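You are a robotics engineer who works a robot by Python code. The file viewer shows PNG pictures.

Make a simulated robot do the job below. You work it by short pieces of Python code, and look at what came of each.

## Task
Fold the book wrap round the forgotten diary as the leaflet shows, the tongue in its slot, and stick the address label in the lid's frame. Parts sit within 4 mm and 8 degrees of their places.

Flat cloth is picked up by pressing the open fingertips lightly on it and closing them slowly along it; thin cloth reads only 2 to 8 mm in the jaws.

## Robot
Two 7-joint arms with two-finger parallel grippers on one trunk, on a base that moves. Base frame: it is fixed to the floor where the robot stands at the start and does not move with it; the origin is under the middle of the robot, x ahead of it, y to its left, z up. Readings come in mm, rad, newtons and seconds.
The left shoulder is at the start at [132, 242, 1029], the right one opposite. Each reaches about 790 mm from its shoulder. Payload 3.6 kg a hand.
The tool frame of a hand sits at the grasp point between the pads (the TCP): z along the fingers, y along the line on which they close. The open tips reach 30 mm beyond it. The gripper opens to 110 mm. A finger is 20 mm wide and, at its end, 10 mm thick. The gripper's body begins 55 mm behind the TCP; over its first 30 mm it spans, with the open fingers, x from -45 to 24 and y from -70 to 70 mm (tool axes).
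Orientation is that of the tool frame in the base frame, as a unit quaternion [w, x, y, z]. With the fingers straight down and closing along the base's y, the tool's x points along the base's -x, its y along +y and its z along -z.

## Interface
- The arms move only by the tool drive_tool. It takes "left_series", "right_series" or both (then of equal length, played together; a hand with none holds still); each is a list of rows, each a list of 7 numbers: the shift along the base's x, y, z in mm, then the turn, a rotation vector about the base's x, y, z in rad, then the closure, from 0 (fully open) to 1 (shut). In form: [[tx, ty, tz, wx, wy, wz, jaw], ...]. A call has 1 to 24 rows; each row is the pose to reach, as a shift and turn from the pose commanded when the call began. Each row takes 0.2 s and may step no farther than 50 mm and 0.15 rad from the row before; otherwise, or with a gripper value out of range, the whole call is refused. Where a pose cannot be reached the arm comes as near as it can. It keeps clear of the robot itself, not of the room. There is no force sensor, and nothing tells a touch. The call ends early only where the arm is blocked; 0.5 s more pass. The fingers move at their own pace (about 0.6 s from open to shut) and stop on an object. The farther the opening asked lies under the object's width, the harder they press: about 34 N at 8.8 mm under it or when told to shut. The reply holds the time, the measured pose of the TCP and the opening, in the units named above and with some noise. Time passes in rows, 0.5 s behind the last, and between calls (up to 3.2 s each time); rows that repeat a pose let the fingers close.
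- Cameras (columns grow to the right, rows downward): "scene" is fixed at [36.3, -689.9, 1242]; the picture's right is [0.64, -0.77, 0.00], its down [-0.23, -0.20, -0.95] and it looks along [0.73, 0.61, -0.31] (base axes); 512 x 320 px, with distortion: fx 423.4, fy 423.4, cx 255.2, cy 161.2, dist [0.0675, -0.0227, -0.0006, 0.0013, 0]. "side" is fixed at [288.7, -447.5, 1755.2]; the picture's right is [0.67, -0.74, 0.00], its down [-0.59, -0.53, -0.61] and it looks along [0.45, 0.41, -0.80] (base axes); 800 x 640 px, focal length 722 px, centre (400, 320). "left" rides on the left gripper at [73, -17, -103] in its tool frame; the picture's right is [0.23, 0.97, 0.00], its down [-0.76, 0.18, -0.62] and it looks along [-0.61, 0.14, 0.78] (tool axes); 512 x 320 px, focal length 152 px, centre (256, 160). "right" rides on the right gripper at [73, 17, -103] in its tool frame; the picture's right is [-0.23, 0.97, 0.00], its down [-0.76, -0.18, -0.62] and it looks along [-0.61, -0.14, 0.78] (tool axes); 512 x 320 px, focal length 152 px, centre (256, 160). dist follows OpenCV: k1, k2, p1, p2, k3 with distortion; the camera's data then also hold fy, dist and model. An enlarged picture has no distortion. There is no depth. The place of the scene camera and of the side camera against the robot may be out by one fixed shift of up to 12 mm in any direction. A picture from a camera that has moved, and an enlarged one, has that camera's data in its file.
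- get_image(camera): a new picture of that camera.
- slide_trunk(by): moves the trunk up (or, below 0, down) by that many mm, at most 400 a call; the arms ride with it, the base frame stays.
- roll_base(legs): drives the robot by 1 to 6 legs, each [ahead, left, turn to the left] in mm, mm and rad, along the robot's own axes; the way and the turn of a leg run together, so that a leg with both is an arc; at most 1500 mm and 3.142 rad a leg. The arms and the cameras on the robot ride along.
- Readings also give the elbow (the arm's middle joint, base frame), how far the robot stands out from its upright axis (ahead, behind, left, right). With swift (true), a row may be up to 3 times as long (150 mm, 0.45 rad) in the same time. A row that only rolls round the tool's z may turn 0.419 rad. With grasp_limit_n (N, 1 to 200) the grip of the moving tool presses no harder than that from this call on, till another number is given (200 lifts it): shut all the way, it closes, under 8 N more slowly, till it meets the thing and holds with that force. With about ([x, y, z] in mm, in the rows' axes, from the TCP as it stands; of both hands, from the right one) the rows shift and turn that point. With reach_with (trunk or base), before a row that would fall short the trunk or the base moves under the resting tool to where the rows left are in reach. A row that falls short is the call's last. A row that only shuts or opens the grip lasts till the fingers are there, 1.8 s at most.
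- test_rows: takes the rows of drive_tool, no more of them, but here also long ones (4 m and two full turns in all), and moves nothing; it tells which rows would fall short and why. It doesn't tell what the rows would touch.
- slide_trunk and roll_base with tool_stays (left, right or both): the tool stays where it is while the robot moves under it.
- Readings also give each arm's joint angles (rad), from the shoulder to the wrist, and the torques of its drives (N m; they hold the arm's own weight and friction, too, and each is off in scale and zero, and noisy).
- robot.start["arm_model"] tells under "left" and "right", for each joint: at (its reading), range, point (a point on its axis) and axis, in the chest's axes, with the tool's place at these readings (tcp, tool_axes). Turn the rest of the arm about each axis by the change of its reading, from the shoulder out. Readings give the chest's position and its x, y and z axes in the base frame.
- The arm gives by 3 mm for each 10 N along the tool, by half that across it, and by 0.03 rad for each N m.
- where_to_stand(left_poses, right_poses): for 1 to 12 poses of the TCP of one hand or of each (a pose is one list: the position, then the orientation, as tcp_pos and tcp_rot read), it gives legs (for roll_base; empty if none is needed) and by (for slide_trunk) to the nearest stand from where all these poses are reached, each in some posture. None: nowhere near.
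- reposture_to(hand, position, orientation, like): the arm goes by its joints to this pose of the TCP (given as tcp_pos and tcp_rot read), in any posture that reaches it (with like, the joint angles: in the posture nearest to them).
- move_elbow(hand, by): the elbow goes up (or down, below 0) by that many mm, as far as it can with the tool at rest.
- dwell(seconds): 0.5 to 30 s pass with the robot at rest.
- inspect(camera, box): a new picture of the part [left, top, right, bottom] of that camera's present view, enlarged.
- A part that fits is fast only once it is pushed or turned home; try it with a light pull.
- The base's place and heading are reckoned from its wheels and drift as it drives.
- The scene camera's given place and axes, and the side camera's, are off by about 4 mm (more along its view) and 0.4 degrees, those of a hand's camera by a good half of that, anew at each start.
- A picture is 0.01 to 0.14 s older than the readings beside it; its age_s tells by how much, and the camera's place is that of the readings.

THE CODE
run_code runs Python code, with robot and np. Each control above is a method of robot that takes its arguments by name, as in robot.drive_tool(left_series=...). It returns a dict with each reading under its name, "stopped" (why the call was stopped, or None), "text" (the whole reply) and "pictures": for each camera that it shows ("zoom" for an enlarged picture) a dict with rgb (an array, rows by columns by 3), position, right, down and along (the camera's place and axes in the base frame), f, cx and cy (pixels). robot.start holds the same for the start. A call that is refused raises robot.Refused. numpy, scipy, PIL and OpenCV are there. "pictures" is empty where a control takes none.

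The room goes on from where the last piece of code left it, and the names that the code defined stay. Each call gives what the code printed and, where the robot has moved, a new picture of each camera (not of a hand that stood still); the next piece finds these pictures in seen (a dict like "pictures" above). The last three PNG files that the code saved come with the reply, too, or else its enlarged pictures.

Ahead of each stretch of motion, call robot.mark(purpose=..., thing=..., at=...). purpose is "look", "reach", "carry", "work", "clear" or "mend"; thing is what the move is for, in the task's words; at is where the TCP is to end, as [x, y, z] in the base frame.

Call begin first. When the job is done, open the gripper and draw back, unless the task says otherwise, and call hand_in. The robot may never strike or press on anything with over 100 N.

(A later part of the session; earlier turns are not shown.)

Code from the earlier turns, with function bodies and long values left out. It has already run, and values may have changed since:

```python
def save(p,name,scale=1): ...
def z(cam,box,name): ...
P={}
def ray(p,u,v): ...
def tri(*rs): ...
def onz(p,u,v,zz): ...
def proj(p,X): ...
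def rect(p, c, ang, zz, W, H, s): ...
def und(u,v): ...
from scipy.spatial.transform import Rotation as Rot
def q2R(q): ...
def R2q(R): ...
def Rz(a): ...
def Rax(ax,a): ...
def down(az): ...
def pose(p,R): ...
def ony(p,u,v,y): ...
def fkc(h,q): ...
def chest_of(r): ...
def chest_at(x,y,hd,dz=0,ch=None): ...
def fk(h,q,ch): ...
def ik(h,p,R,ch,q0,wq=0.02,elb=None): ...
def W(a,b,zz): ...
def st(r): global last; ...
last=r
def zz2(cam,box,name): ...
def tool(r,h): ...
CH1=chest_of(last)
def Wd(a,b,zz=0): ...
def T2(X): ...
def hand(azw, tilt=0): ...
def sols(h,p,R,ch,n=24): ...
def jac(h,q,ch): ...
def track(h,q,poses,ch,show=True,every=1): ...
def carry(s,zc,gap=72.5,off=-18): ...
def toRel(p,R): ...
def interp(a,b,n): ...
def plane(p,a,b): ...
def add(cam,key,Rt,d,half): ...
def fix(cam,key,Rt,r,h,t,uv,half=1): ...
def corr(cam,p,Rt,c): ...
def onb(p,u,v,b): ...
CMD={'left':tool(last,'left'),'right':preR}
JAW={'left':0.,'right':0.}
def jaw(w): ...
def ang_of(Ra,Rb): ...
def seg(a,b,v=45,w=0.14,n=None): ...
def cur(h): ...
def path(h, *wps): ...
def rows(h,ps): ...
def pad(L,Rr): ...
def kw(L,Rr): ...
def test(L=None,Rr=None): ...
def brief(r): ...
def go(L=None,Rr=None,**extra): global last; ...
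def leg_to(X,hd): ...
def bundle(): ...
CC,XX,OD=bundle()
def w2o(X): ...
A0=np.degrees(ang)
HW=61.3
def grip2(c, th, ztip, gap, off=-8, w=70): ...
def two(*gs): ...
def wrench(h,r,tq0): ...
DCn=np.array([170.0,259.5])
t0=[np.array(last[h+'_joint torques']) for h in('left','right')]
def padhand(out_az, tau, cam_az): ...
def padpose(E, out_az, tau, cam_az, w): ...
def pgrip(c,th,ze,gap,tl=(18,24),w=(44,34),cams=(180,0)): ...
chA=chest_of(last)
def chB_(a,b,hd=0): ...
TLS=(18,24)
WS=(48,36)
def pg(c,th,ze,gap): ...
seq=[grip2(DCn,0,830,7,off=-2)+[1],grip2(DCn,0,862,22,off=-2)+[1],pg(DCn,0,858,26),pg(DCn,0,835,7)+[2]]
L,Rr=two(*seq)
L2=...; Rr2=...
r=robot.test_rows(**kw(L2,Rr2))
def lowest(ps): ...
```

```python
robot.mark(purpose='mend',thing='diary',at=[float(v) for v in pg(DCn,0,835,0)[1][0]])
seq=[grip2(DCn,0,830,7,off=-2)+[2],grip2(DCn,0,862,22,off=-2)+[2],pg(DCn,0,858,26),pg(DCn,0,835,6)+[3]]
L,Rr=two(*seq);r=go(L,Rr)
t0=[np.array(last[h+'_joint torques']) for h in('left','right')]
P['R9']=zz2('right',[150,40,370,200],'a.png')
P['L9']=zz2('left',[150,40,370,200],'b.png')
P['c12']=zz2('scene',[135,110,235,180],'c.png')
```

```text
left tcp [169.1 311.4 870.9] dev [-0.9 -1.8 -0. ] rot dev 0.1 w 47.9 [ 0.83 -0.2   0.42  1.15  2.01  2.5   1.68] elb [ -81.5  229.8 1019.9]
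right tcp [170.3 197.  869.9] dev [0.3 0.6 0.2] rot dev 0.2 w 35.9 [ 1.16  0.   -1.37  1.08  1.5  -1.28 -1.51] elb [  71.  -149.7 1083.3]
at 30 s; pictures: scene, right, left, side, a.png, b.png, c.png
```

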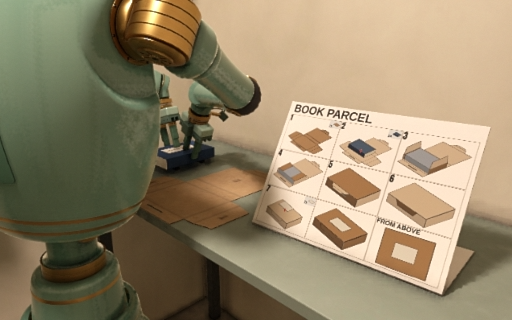

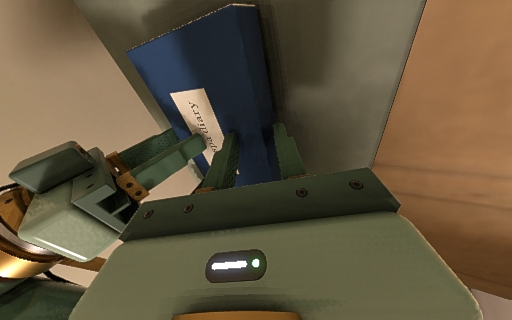

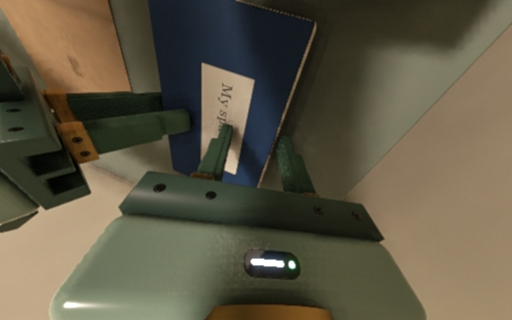

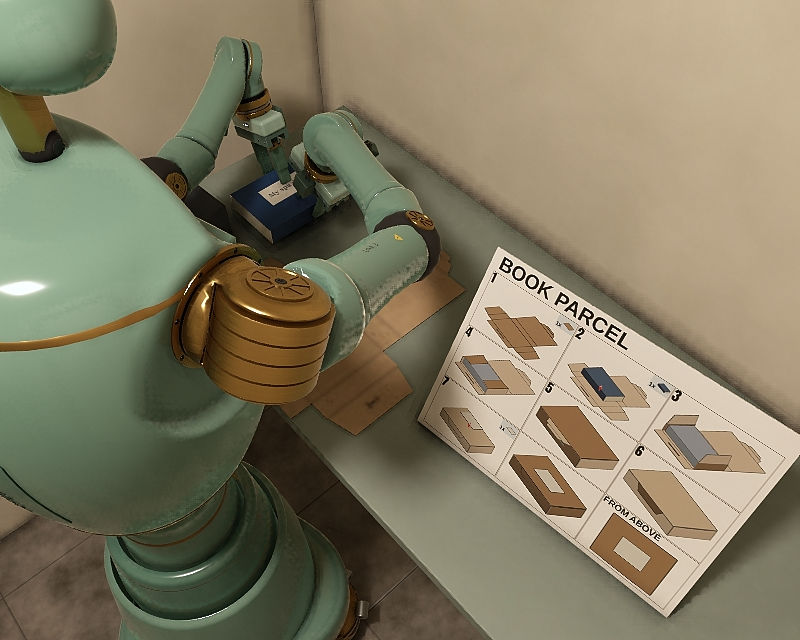

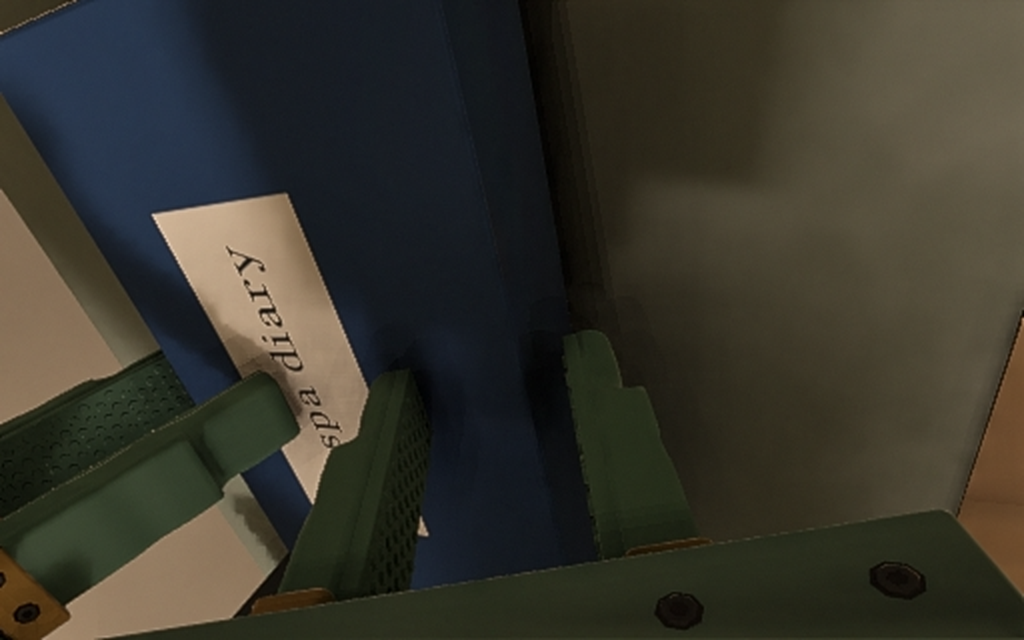

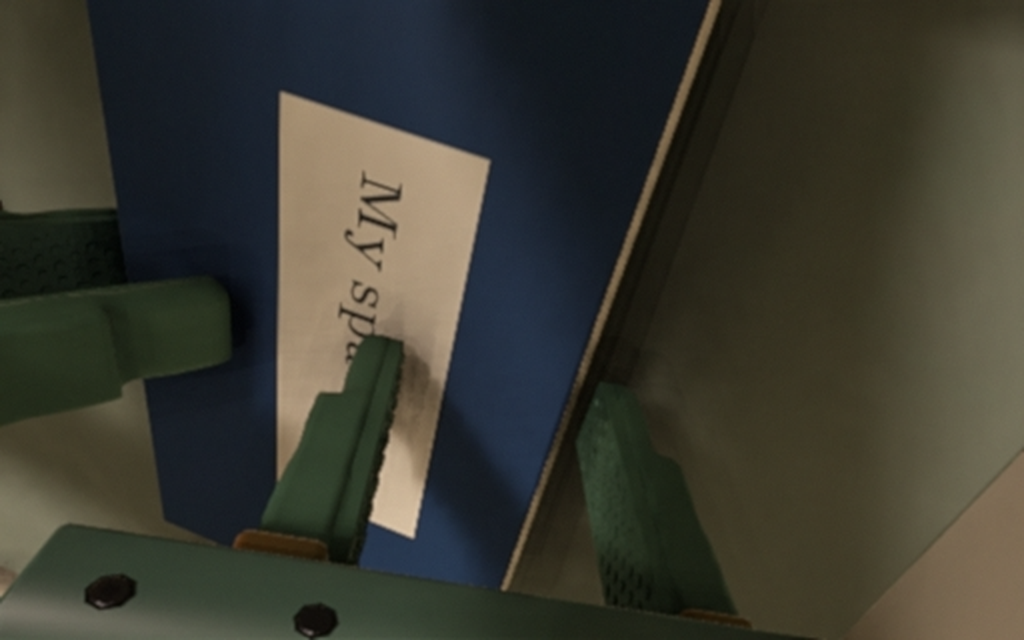

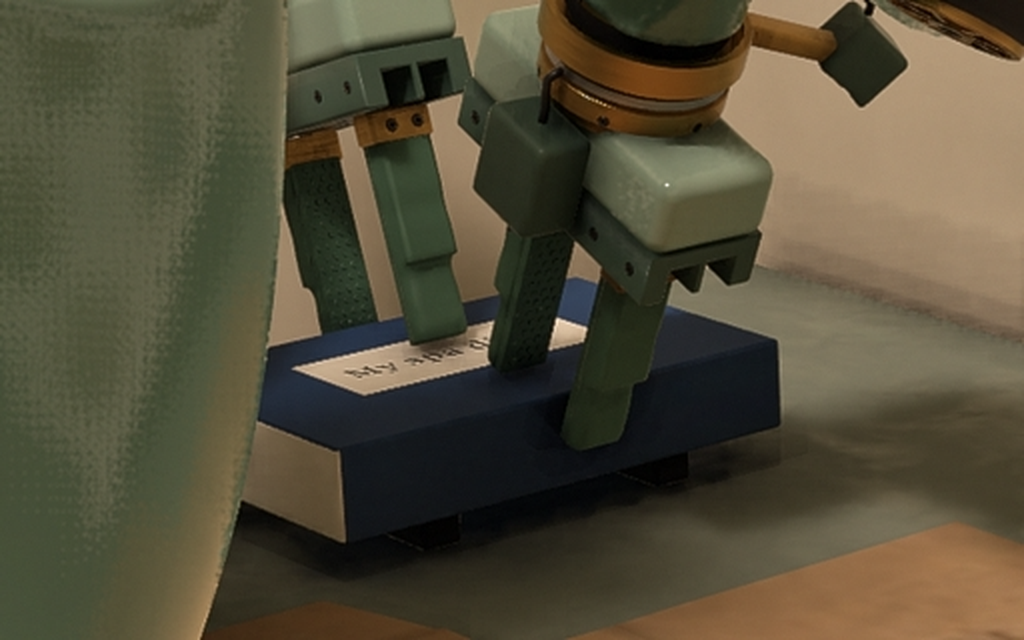

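```python
robot.mark(purpose='carry',thing='diary',at=[float(v) for v in pg([0,0],-90,823,-7)[1][0]])
L,Rr=two(pg(DCn,0,834,-7.5)+[3],pg(DCn,0,845,-7.5)+[4]);r=go(L,Rr)
print(wrench('left',r,t0[0]),wrench('right',r,t0[1]))
P['c13']=zz2('scene',[135,110,235,180],'c.png')
```

```text
left tcp [170.5 306.1 880.6] dev [ 0.5  6.4 -0.3] rot dev 1.8 w 50.7 [ 0.82 -0.21  0.38  1.2   1.96  2.56  1.66] elb [ -83.4  225.4 1016.9]
right tcp [172.3 205.  876.8] dev [ 2.3 -4.9 -2.9] rot dev 1.6 w 38.7 [ 1.18 -0.04 -1.36  1.03  1.52 -1.32 -1.51] elb [  71.4 -133.4 1089.7]
[ -9.1 -26.6   8.1] [ 3.7 19.5  3.1]
at 32 s; pictures: scene, right, left, side, c.png
```

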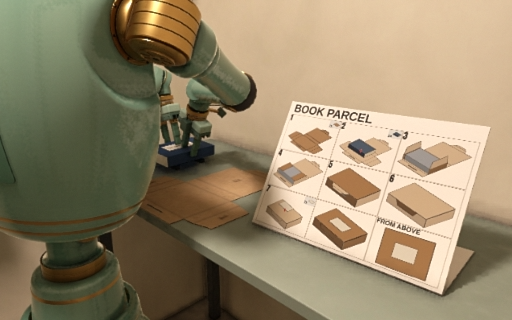

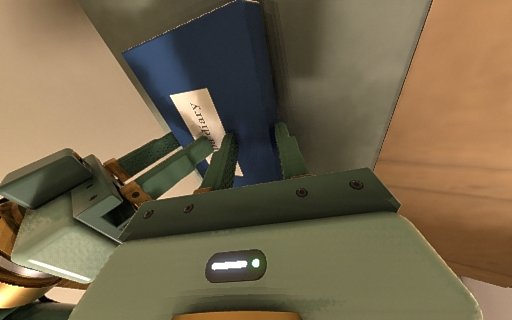

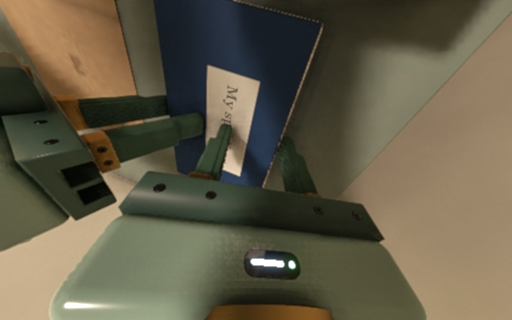

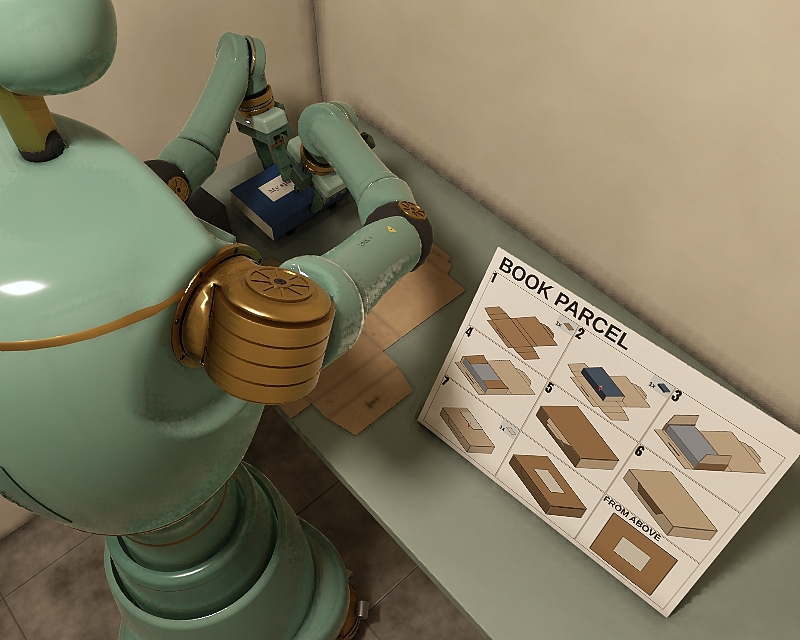

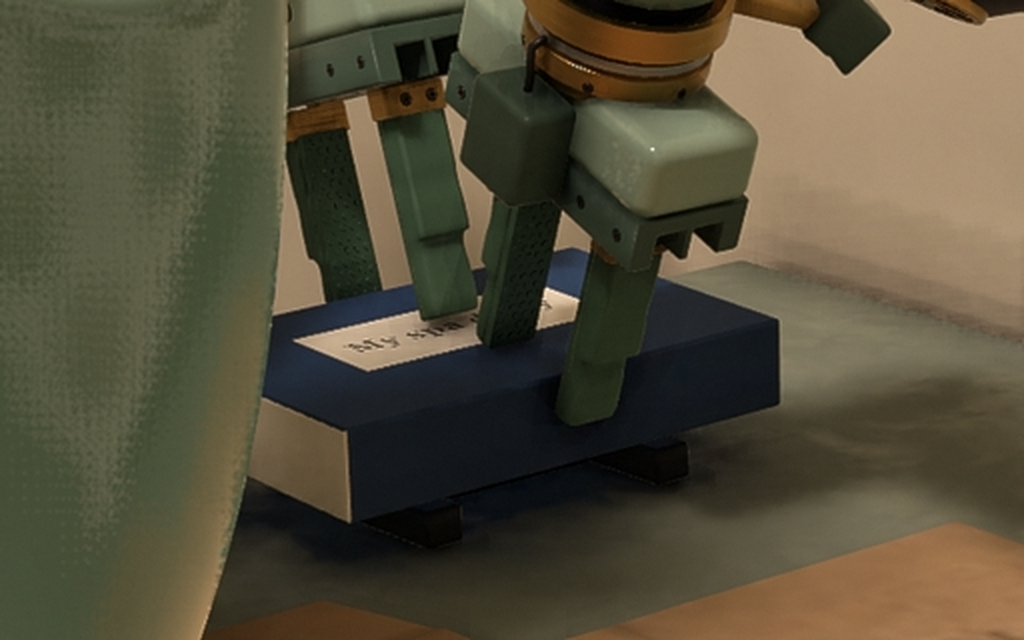

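```python
def ride(r0,r1):
    x0,y0,h0=r0['robot x, y, heading'];x1,y1,h1=r1['robot x, y, heading'];M=Rz(np.degrees(h1-h0))
    for h in CMD: CMD[h]=(M@(CMD[h][0]-[x0,y0,0])+[x1,y1,0],M@CMD[h][1])
def roll(lg,**k):
    global last
    r0=last;r=robot.roll_base(legs=[lg],**k);last=r
    if not k: ride(r0,r)
    print(r['stopped'],r['robot x, y, heading'],T2([*r['robot x, y, heading'][:2],0]),np.degrees(r['robot x, y, heading'][2])-A0);brief(r);return r
BB=W(-420,-45,0)
lg=leg_to(BB,A0);print(lg)
r=roll([v*0.06 for v in lg])
if r['left_grip_width']>49.8 and r['right_grip_width']>37.8:
    r=roll(leg_to(BB,A0))
P['c14']=zz2('scene',[125,120,255,220],'c.png')
```

```text
[-118.52186955247412, -2.2691432525636563, -0.2623874696068713]
None [399.2, 111.9, 0.145] [-311.4  -35.3    0. ] 13.945074794842323
left tcp [168.4 297.5 881. ] dev [ 0.6 14.8  0.1] rot dev 1.7 w 50.5 [ 0.82 -0.21  0.38  1.2   1.96  2.56  1.66] elb [ -88.1  219.2 1018.1]
right tcp [170.2 195.7 877.2] dev [ 4.   2.8 -2.5] rot dev 1.6 w 38.5 [ 1.19 -0.04 -1.36  1.03  1.52 -1.32 -1.51] elb [  64.4 -143.8 1090.3]
None [286.5, 114.4, -0.096] [-423.8  -43.9    0. ] 0.1367919321894826
left tcp [122.2 163.7 881.8] dev [ 4.6 13.2  0.9] rot dev 1.7 w 50.5 [ 0.82 -0.21  0.38  1.2   1.96  2.56  1.66] elb [-145.2  145.1 1017.4]
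right tcp [ 98.8  64.4 876.7] dev [ 4.4  0.7 -3. ] rot dev 1.6 w 38.5 [ 1.19 -0.04 -1.36  1.03  1.52 -1.32 -1.51] elb [ -84.7 -240.2 1093.9]
at 38 s; pictures: scene, right, left, side, c.png
```

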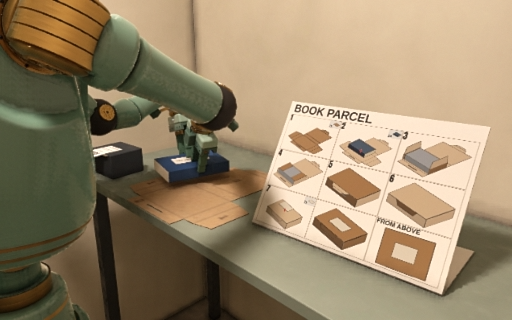

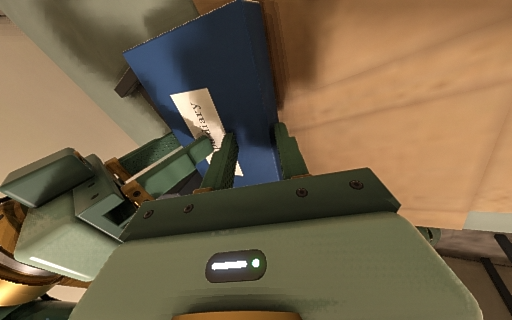

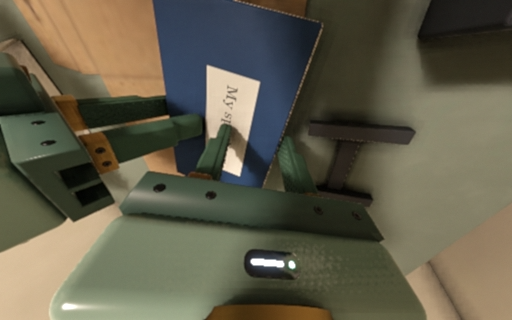

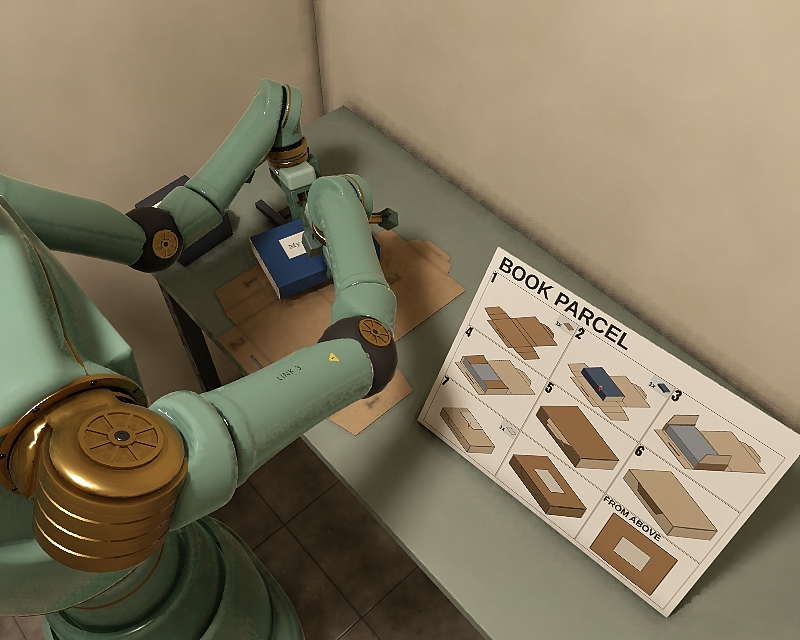

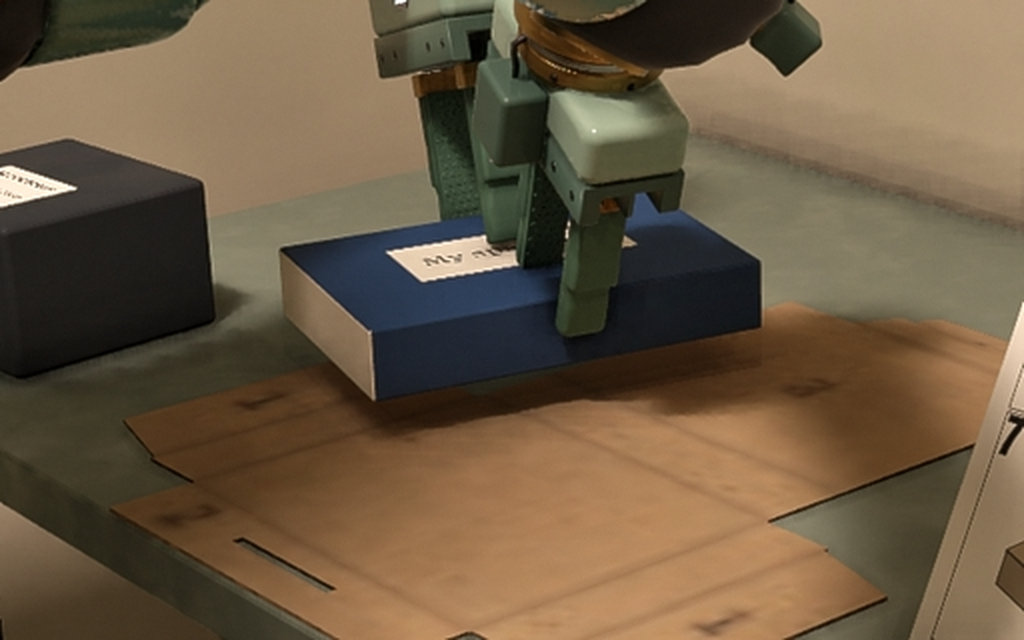

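```python
for h in CMD: CMD[h]=(CMD[h][0]+Wd(3,6.6),CMD[h][1])
def padedge(h,out_az,w):
    p,R=CMD[h];s=np.sign(R[:,1]@Rz(out_az+A0)[:,0]);return T2(p+R@[0,s*w/2,30])
eL=padedge('left',75,48);eR=padedge('right',-105,36);cN=(eL+eR)/2;thN=np.degrees(np.arctan2(*(eL-eR)[1::-1]))-90;print(eL,eR,cN,thN)
def rigid(c_from,c_to,dth,n,Rextra=None):
    L=[];Rr=[];a=W(*c_from);b=W(*c_to)
    for s in np.linspace(0,1,n+1)[1:]:
        M=Rz(dth*s)
        if Rextra is not None: M=Rot.from_rotvec(Rextra*s).as_matrix()@M
        for h,lst in(('left',L),('right',Rr)):
            lst.append((a+(b-a)*s+M@(CMD[h][0]-a),M@CMD[h][1],JAW[h]))
    return L,Rr
L,Rr=rigid(cN,[0,0,cN[2]-11],-90-thN,16);r=robot.test_rows(**kw(L,Rr));print(r['text'])
```

```text
[124.  170.2 845. ] [ 96.3  66.2 845. ] [110.2 118.2 845. ] -14.896902673401385
every row is in reach
at 38 s; pictures: scene, side
```

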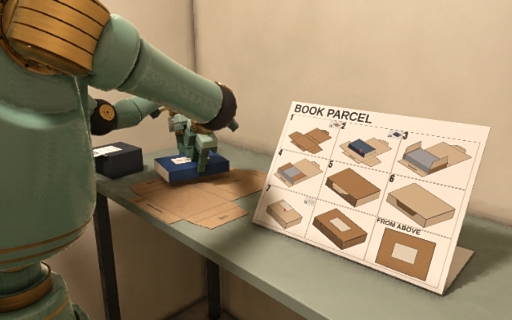

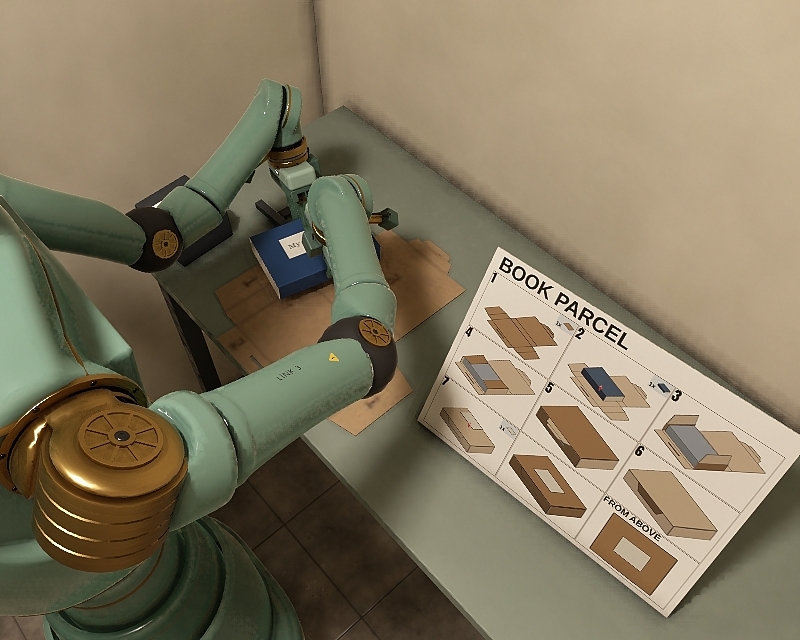

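```python
r=go(L,Rr);rD=r
P['c15']=zz2('scene',[125,140,255,230],'a.png')
P['s15']=zz2('side',[200,260,420,440],'b.png')
```

```text
left tcp [ 45.5   0.7 873.1] dev [5.3 0.7 3.2] rot dev 1.7 w 51.0 [ 0.81 -0.14 -0.54  1.15  2.26  2.85  0.9 ] elb [-148.6  143.2 1015. ]
right tcp [-56.7   1.  867.6] dev [-7.2  1.  -1.1] rot dev 1.8 w 39.0 [ 0.91  0.12 -1.48  1.83  1.18 -2.16  0.73] elb [-136.5 -287.7 1017.4]
at 41 s; pictures: scene, right, left, side, a.png, b.png
```

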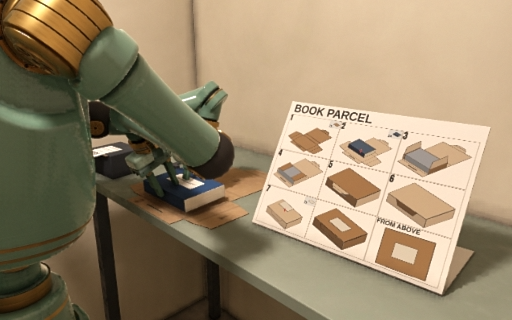

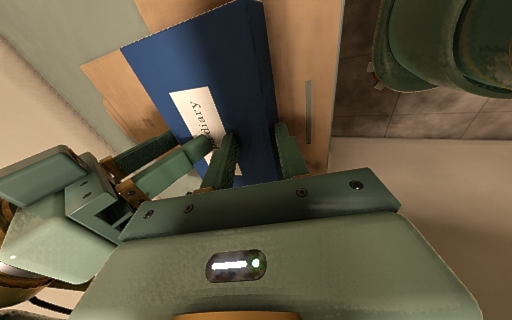

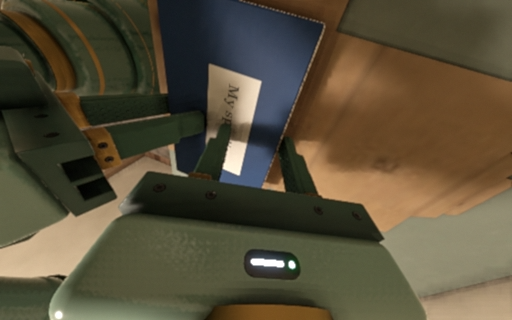

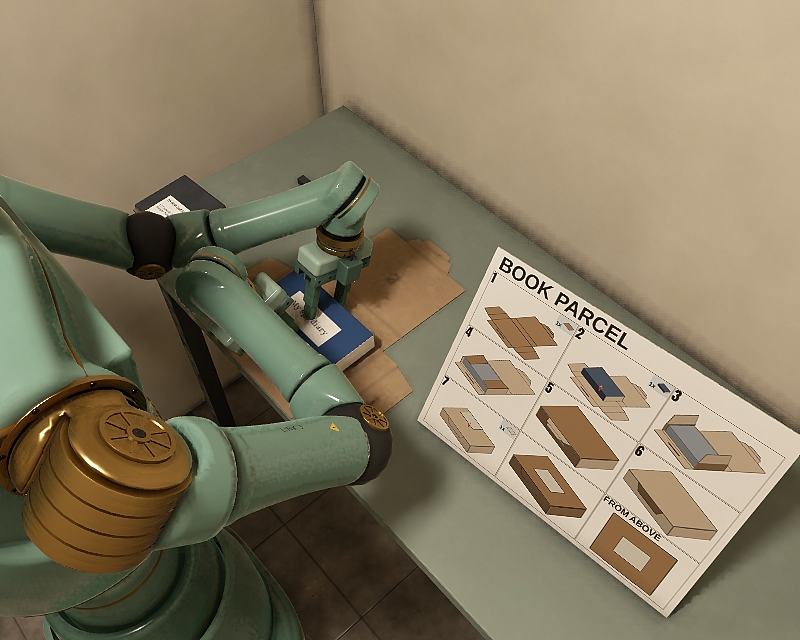

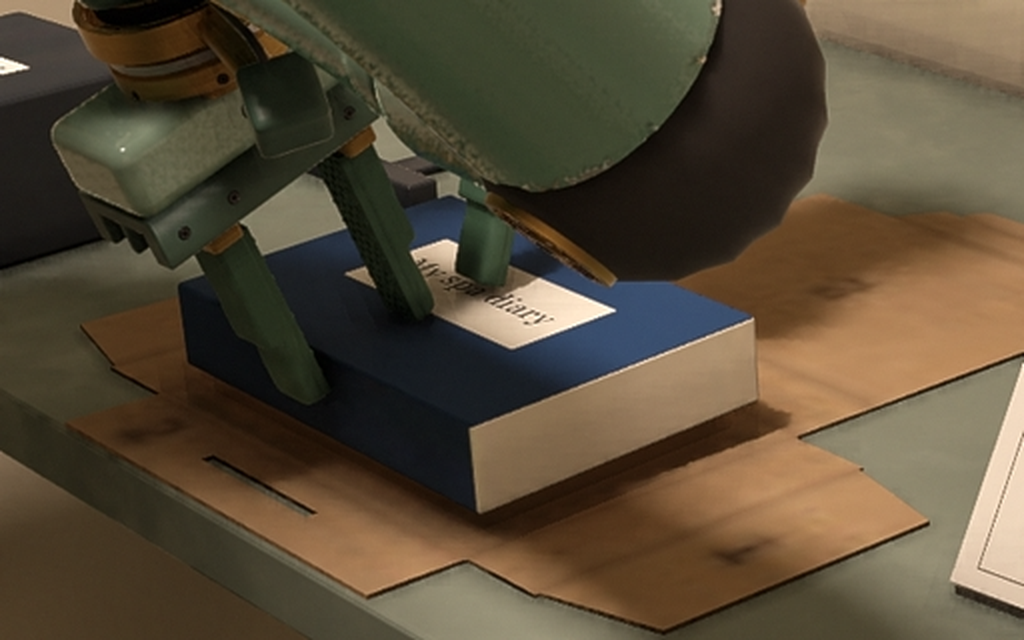

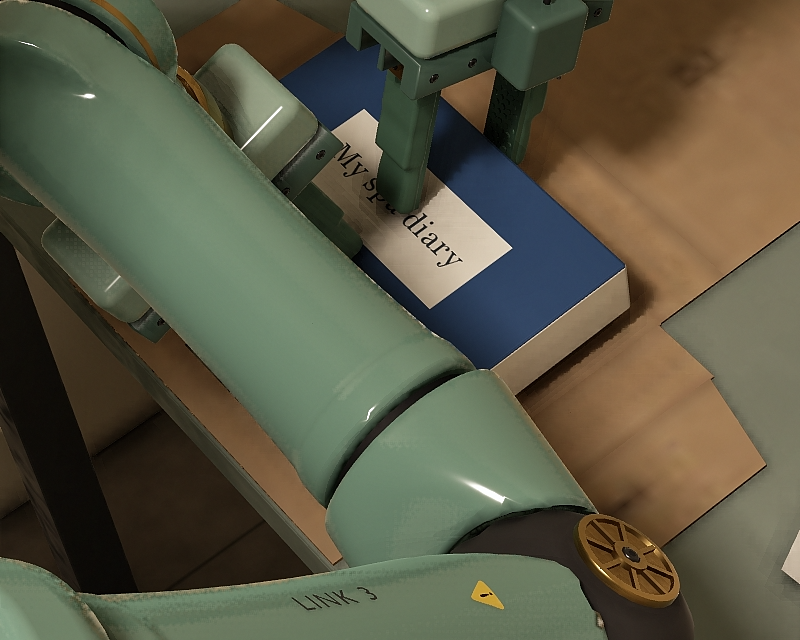

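```python
def cside(p): return corr('side',p,None,CC['side'])
def cscene(p): return corr('scene',p,None,CC['scene'])
def chand(h,p,r): return corr(h,p,tool(r,h)[1],CC[h])
cW=(XX['FL']+XX['FR']+XX['BL']+XX['BR'])/4;d=XX['lidL']+XX['lidR']-XX['fL']-XX['fR'];RW=Rz(np.degrees(np.arctan2(d[1],d[0])))
def TT(X): return RW.T@(X-[cW[0],cW[1],0])    # true world -> table frame
def TTi(a): return RW@np.array(a,float)+[cW[0],cW[1],0]
def st2(ps,a,pc,b):
    x,e=tri(ray(cside(ps),*a),ray(cscene(pc),b[0]/2,b[1]/2));return TT(x),round(e[0],1)
for n,a,b in[('BRtop',(625,267),(754,317)),('BRbot',(630,307),(759,399)),('lBR',(513,248),(616,310)),('lFR',(430,309),(512,350)),('lBL',(362,109),(446,239)),('wrapBR',(661,325),(798,437)),('Rf_b',(766,466),(930,521))]:
    print(n,*st2(P['s15'],a,P['c15'],b))
for n,uv,zz in[('FRtop',(470,428),843.3),('FRbot',(477,513),811.3),('FLtop',(178,284),843.3)]: print(n,TT(onz(cscene(P['c15']),uv[0]/2,uv[1]/2,zz)))
for h,oa,w in(('left',0,51),('right',180,39)):
    p,R=tool(rD,h);s=np.sign(R[:,1]@Rz(oa+A0)[:,0]);print(h,T2(p+R@[0,s*w/2,30]))
P['R15']=zz2('right',[110,0,350,150],'a.png')
P['L15']=zz2('left',[150,0,390,150],'b.png')
```

```text
BRtop [ 59.7 -92.6 849.9] 0.3
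BRbot [ 61.6 -92.3 817.6] 0.1
lBR [ 30.2 -51.4 849.3] 0.1
lFR [-15.8 -51.2 846.8] 0.1
lBL [ 29.8  55.1 849.3] 0.5
wrapBR [  72.5 -100.6  801.9] 0.2
Rf_b [  56.8 -186.8  802.5] 0.3
FRtop [-61.7 -91.  843.3]
FRbot [-59.9 -89.5 811.3]
FLtop [-60.8  98.1 843.3]
left [ 61.5   1.1 837.1]
right [-63.4   1.1 832.4]
at 41 s; pictures: a.png, b.png
```

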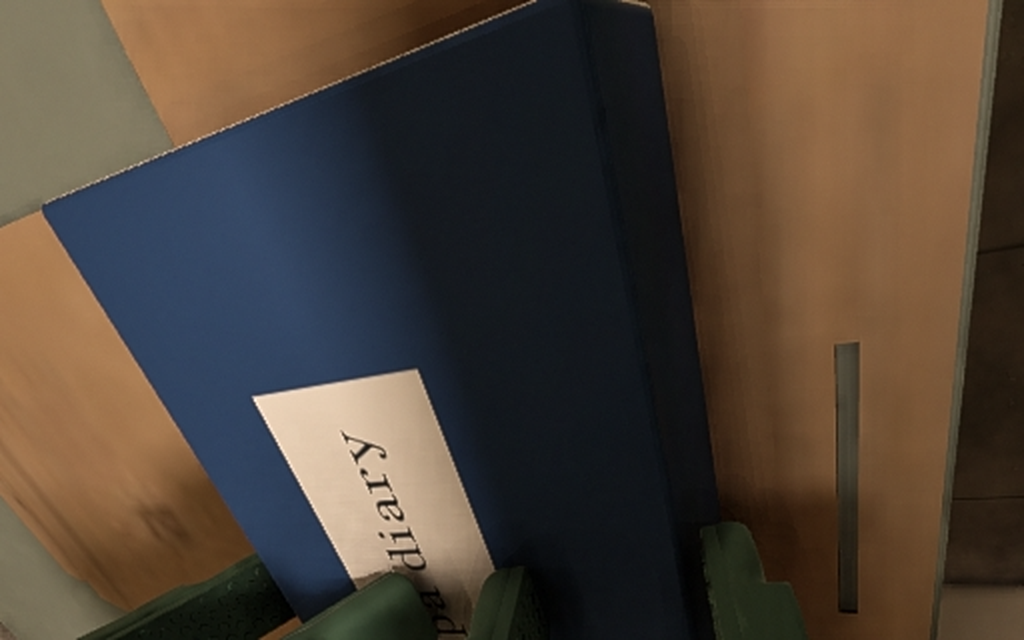

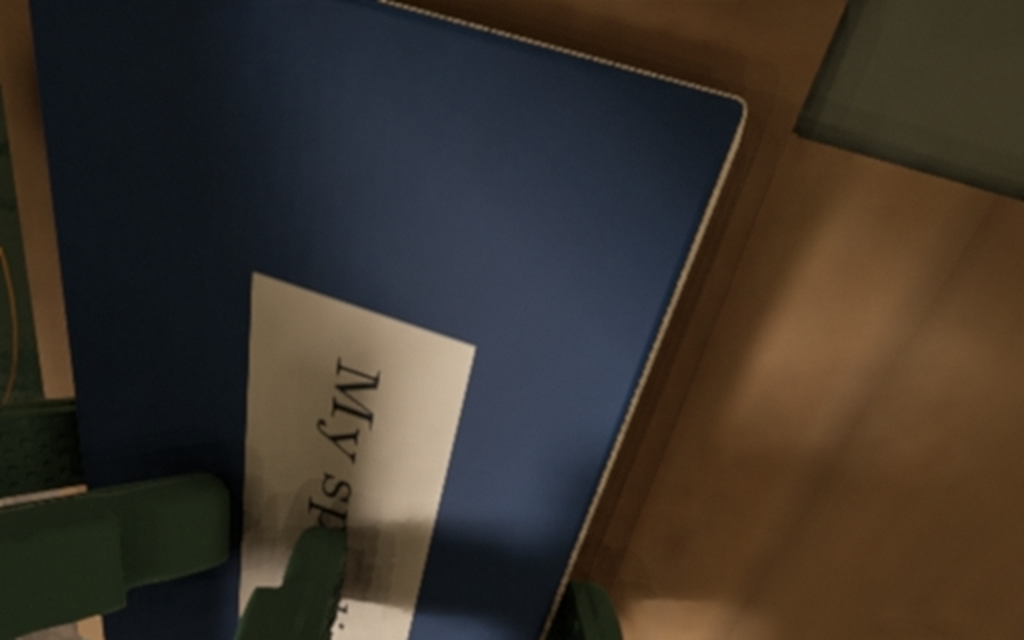

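```python
L,Rr=rigid([0.5,2,814.3],[1.3,-0.3,801.4],0,5,Rextra=Wd(0,1)*np.radians(2.9))
r=go(L,Rr)
for h,oa,w in(('left',0,51),('right',180,39)):
    p,R=tool(r,h);s=np.sign(R[:,1]@Rz(oa+A0)[:,0]);print(h,T2(p+R@[0,s*w/2,30]))
P['c16']=zz2('scene',[125,140,255,230],'a.png')
P['s16']=zz2('side',[200,260,420,440],'b.png')
```

```text
left tcp [ 48.2  -1.3 857.2] dev [4.4 1.  2.2] rot dev 1.6 w 50.8 [ 0.82 -0.2  -0.44  1.    2.26  2.75  0.91] elb [-146.7  126.9 1022.4]
right tcp [-52.2  -1.5 857.5] dev [-6.3  0.8 -0.8] rot dev 2.2 w 39.0 [ 0.91  0.12 -1.46  1.79  1.2  -2.11  0.67] elb [-135.3 -289.8 1016.4]
left [ 62.3  -1.  820.5]
right [-60.9  -1.6 822.8]
at 43 s; pictures: scene, right, left, side, a.png, b.png
```

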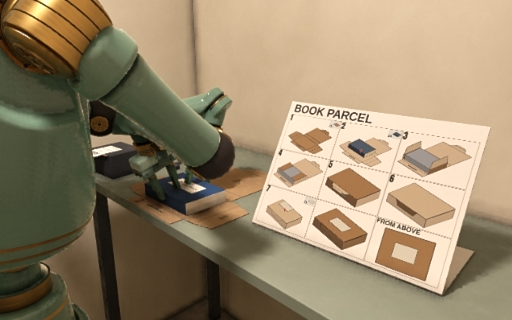

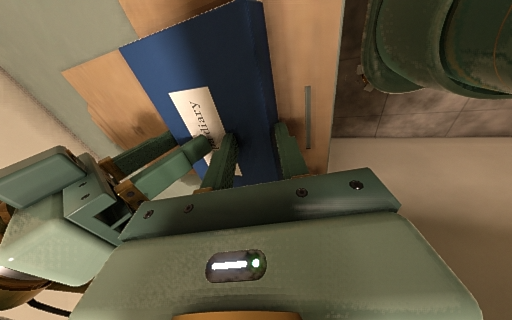

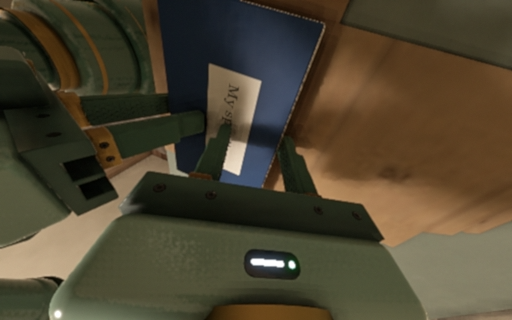

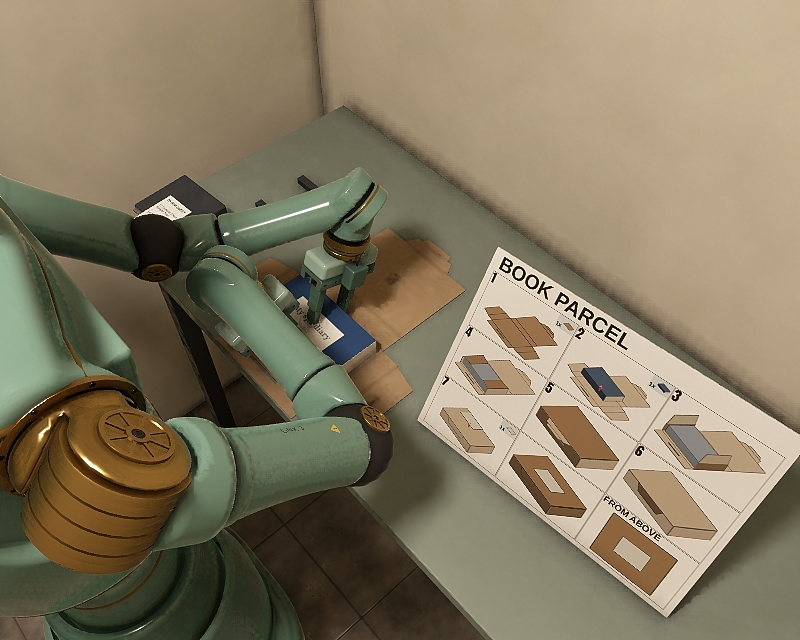

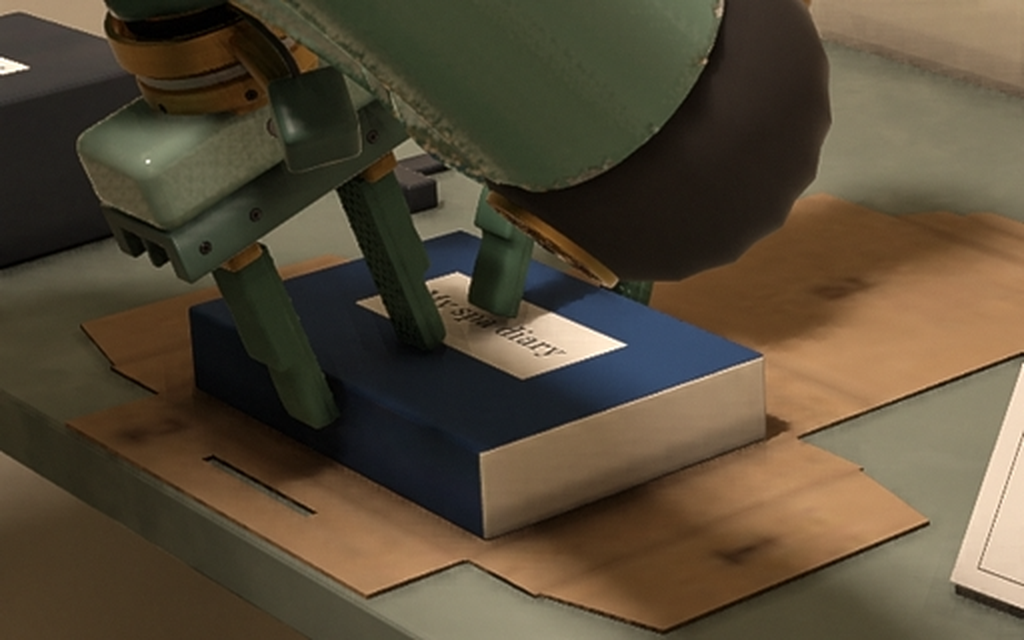

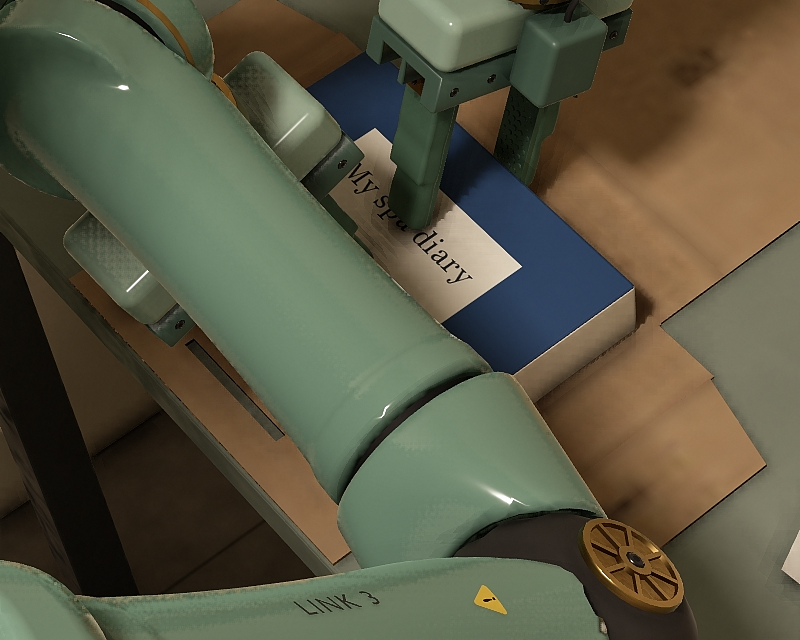

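```python
for n,a,b in[('BRtop',(634,288),(763,354)),('BRbot',(636,329),(767,435)),('lBR',(521,267),(627,345)),('lBL',(374,128),(458,271))]:
    print(n,*st2(P['s16'],a,P['c16'],b))
for n,uv,zz in[('FRtop',(480,453),833.7),('FRbot',(486,539),801.8),('FLtop',(189,308),833.7),('BLtop',(461,230),833.7)]: print(n,TT(onz(cscene(P['c16']),uv[0]/2,uv[1]/2,zz)))
ZT=800.0
def off(h,da,db,dz,j=None,n=None):
    w=(CMD[h][0]+Wd(da,db,dz),CMD[h][1],JAW[h] if j is None else j);return w+((n,) if n else ())
fl=lambda sgn,y,hh,tau=2.5,w=60,a=-10: padpose([a,sgn*y,ZT+hh],90*sgn,tau,180,w)
L=path('left',off('left',15,0,1,n=2),off('left',25,15,30,n=2),fl(1,165,50),fl(1,196,15)+(2,))
Rr=path('right',off('right',-15,0,1,n=2),off('right',-25,-15,30,n=2),fl(-1,165,50),fl(-1,196,15)+(2,))
print(len(L),len(Rr));r=robot.test_rows(**kw(L,Rr));print(r['text'])
ch=chest_of(last)
q=track('left',last['left_joint angles'],[(p,R) for p,R,j in L],ch,every=4);q=track('right',last['right_joint angles'],[(p,R) for p,R,j in Rr],ch,every=4)
```

```text
BRtop [ 61.2 -95.9 836.2] 0.0
BRbot [ 61.5 -96.2 804.7] 0.3
lBR [ 32.1 -53.9 835.9] 0.3
lBL [ 32.4  51.9 836.4] 0.4
FRtop [-59.  -91.9 833.7]
FRbot [-58.2 -91.4 801.8]
FLtop [-58.5  95.7 833.7]
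BLtop [ 65.   96.2 833.7]
18 18
every row is in reach
l 0 err 0.0 [ 0.85 -0.22 -0.4   0.93  2.27  2.71  0.91] elb [-142.5  121.5 1026.7] wr [ 119.1   -2.3 1033. ]
l 4 err 0.0 [ 0.9  -0.08 -0.55  1.06  2.42  2.84  1.03] elb [-128.1  162.8 1031.2] wr [ 126.    27.8 1063.6]
l 8 err 0.0 [ 0.73  0.11 -0.55  1.45  2.48  2.86  1.59] elb [-164.7  219.8  992.3] wr [  78.2   81.6 1067.9]
l 12 err 0.0 [ 0.56  0.21 -0.47  1.74  2.41  2.86  2.08] elb [-209.   253.6  965.7] wr [  26.8  122.5 1070.7]
l 16 err 0.0 [ 0.38  0.23 -0.34  1.89  2.33  2.76  2.39] elb [-257.4  263.6  944.6] wr [ -10.   160.2 1053.6]
l 17 err 0.0 [ 0.33  0.2  -0.26  1.86  2.34  2.66  2.37] elb [-270.6  255.3  938.3] wr [ -10.   175.7 1036.1]
r 0 err 0.0 [ 0.91  0.12 -1.48  1.8   1.17 -2.12  0.7 ] elb [-136.9 -290.6 1015.1] wr [-121.9   -2.3 1036.1]
r 4 err 0.0 [ 0.91  0.18 -1.42  1.95  1.35 -2.32  0.95] elb [-136.2 -308.6 1017.2] wr [-129.2  -23.5 1066.8]
r 8 err 0.0 [ 0.89  0.26 -1.29  1.92  1.5  -2.34  1.36] elb [-139.6 -335.6 1018.5] wr [ -85.   -56.2 1071. ]
r 12 err 0.0 [ 0.88  0.36 -1.17  1.87  1.6  -2.27  1.68] elb [-144.8 -367.6 1023.5] wr [ -40.  -102.2 1072.5]
r 16 err 0.0 [ 0.8   0.47 -1.05  1.82  1.59 -2.13  1.81] elb [-165.8 -401.7 1019.3] wr [ -10.  -160.1 1053.6]
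r 17 err 0.0 [ 0.76  0.5  -1.02  1.81  1.53 -2.07  1.73] elb [-178.  -410.3 1013.4] wr [ -10.  -175.6 1036.1]
at 43 s; pictures: scene, side
```

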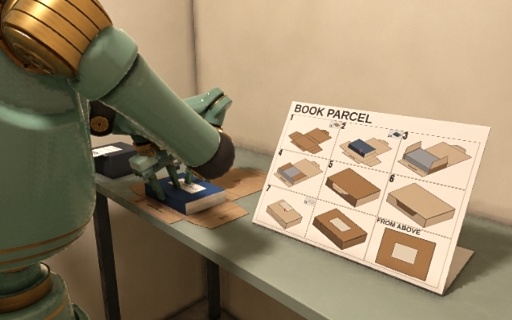

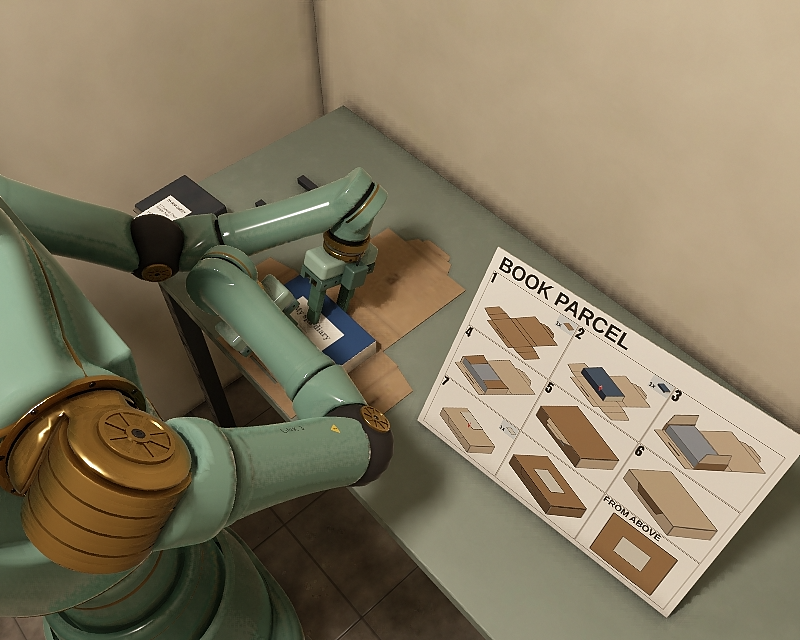

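```python
L,Rr=rigid([0,0,804.5],[0.8,0.3,801.2],0,2);r=go(L,Rr)
robot.mark(purpose='clear',thing='diary',at=[float(v) for v in CMD['right'][0]+Wd(-25,-15,30)])
L=path('left',off('left',14,0,1,n=3),off('left',24,15,32,n=2));Rr=path('right',off('right',-14,0,1,n=3),off('right',-24,-15,32,n=2));r=go(L,Rr)
robot.mark(purpose='reach',thing='side flaps of the book wrap',at=[float(v) for v in fl(-1,195,12)[0]])
L=path('left',fl(1,165,48),fl(1,195,12)+(2,));Rr=path('right',fl(-1,165,48),fl(-1,195,12)+(2,));r=go(L,Rr);rE=r
P['R17']=zz2('right',[100,0,400,190],'a.png')
P['L17']=zz2('left',[110,0,410,190],'b.png')
P['s17']=zz2('side',[200,230,440,440],'c.png')
```

```text
left tcp [ 48.6  -1.4 856.8] dev [4.  0.6 5.1] rot dev 1.8 w 50.1 [ 0.83 -0.21 -0.43  0.99  2.26  2.73  0.92] elb [-144.6  124.9 1020.9]
right tcp [-52.4  -1.4 857.4] dev [-7.2  0.6  2.4] rot dev 2.0 w 38.7 [ 0.91  0.12 -1.46  1.78  1.2  -2.1   0.67] elb [-135.3 -289.8 1016.4]
left tcp [ 68.7  10.4 883.4] dev [ 0.1 -2.6 -0.3] rot dev 0.3 w 48.0 [ 0.93 -0.18 -0.45  0.92  2.27  2.83  0.83] elb [-125.1  134.5 1044. ]
right tcp [-69.8 -18.1 887.8] dev [-0.7 -1.1  0.8] rot dev 0.4 w 36.2 [ 0.92  0.16 -1.45  1.95  1.3  -2.29  0.82] elb [-134.2 -303.5 1016.7]
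left tcp [-11.8 164.3 843.1] dev [-1.8 -2.  -0.2] rot dev 0.3 w 60.0 [ 0.32  0.17 -0.24  1.86  2.33  2.65  2.36] elb [-273.9  251.3  935.3]
right tcp [  -8.6 -167.5  843.9] dev [ 1.4 -1.2  0.6] rot dev 0.4 w 60.1 [ 0.76  0.51 -1.03  1.8   1.52 -2.05  1.71] elb [-178.8 -412.3 1015.4]
at 49 s; pictures: scene, right, left, side, a.png, b.png, c.png
```

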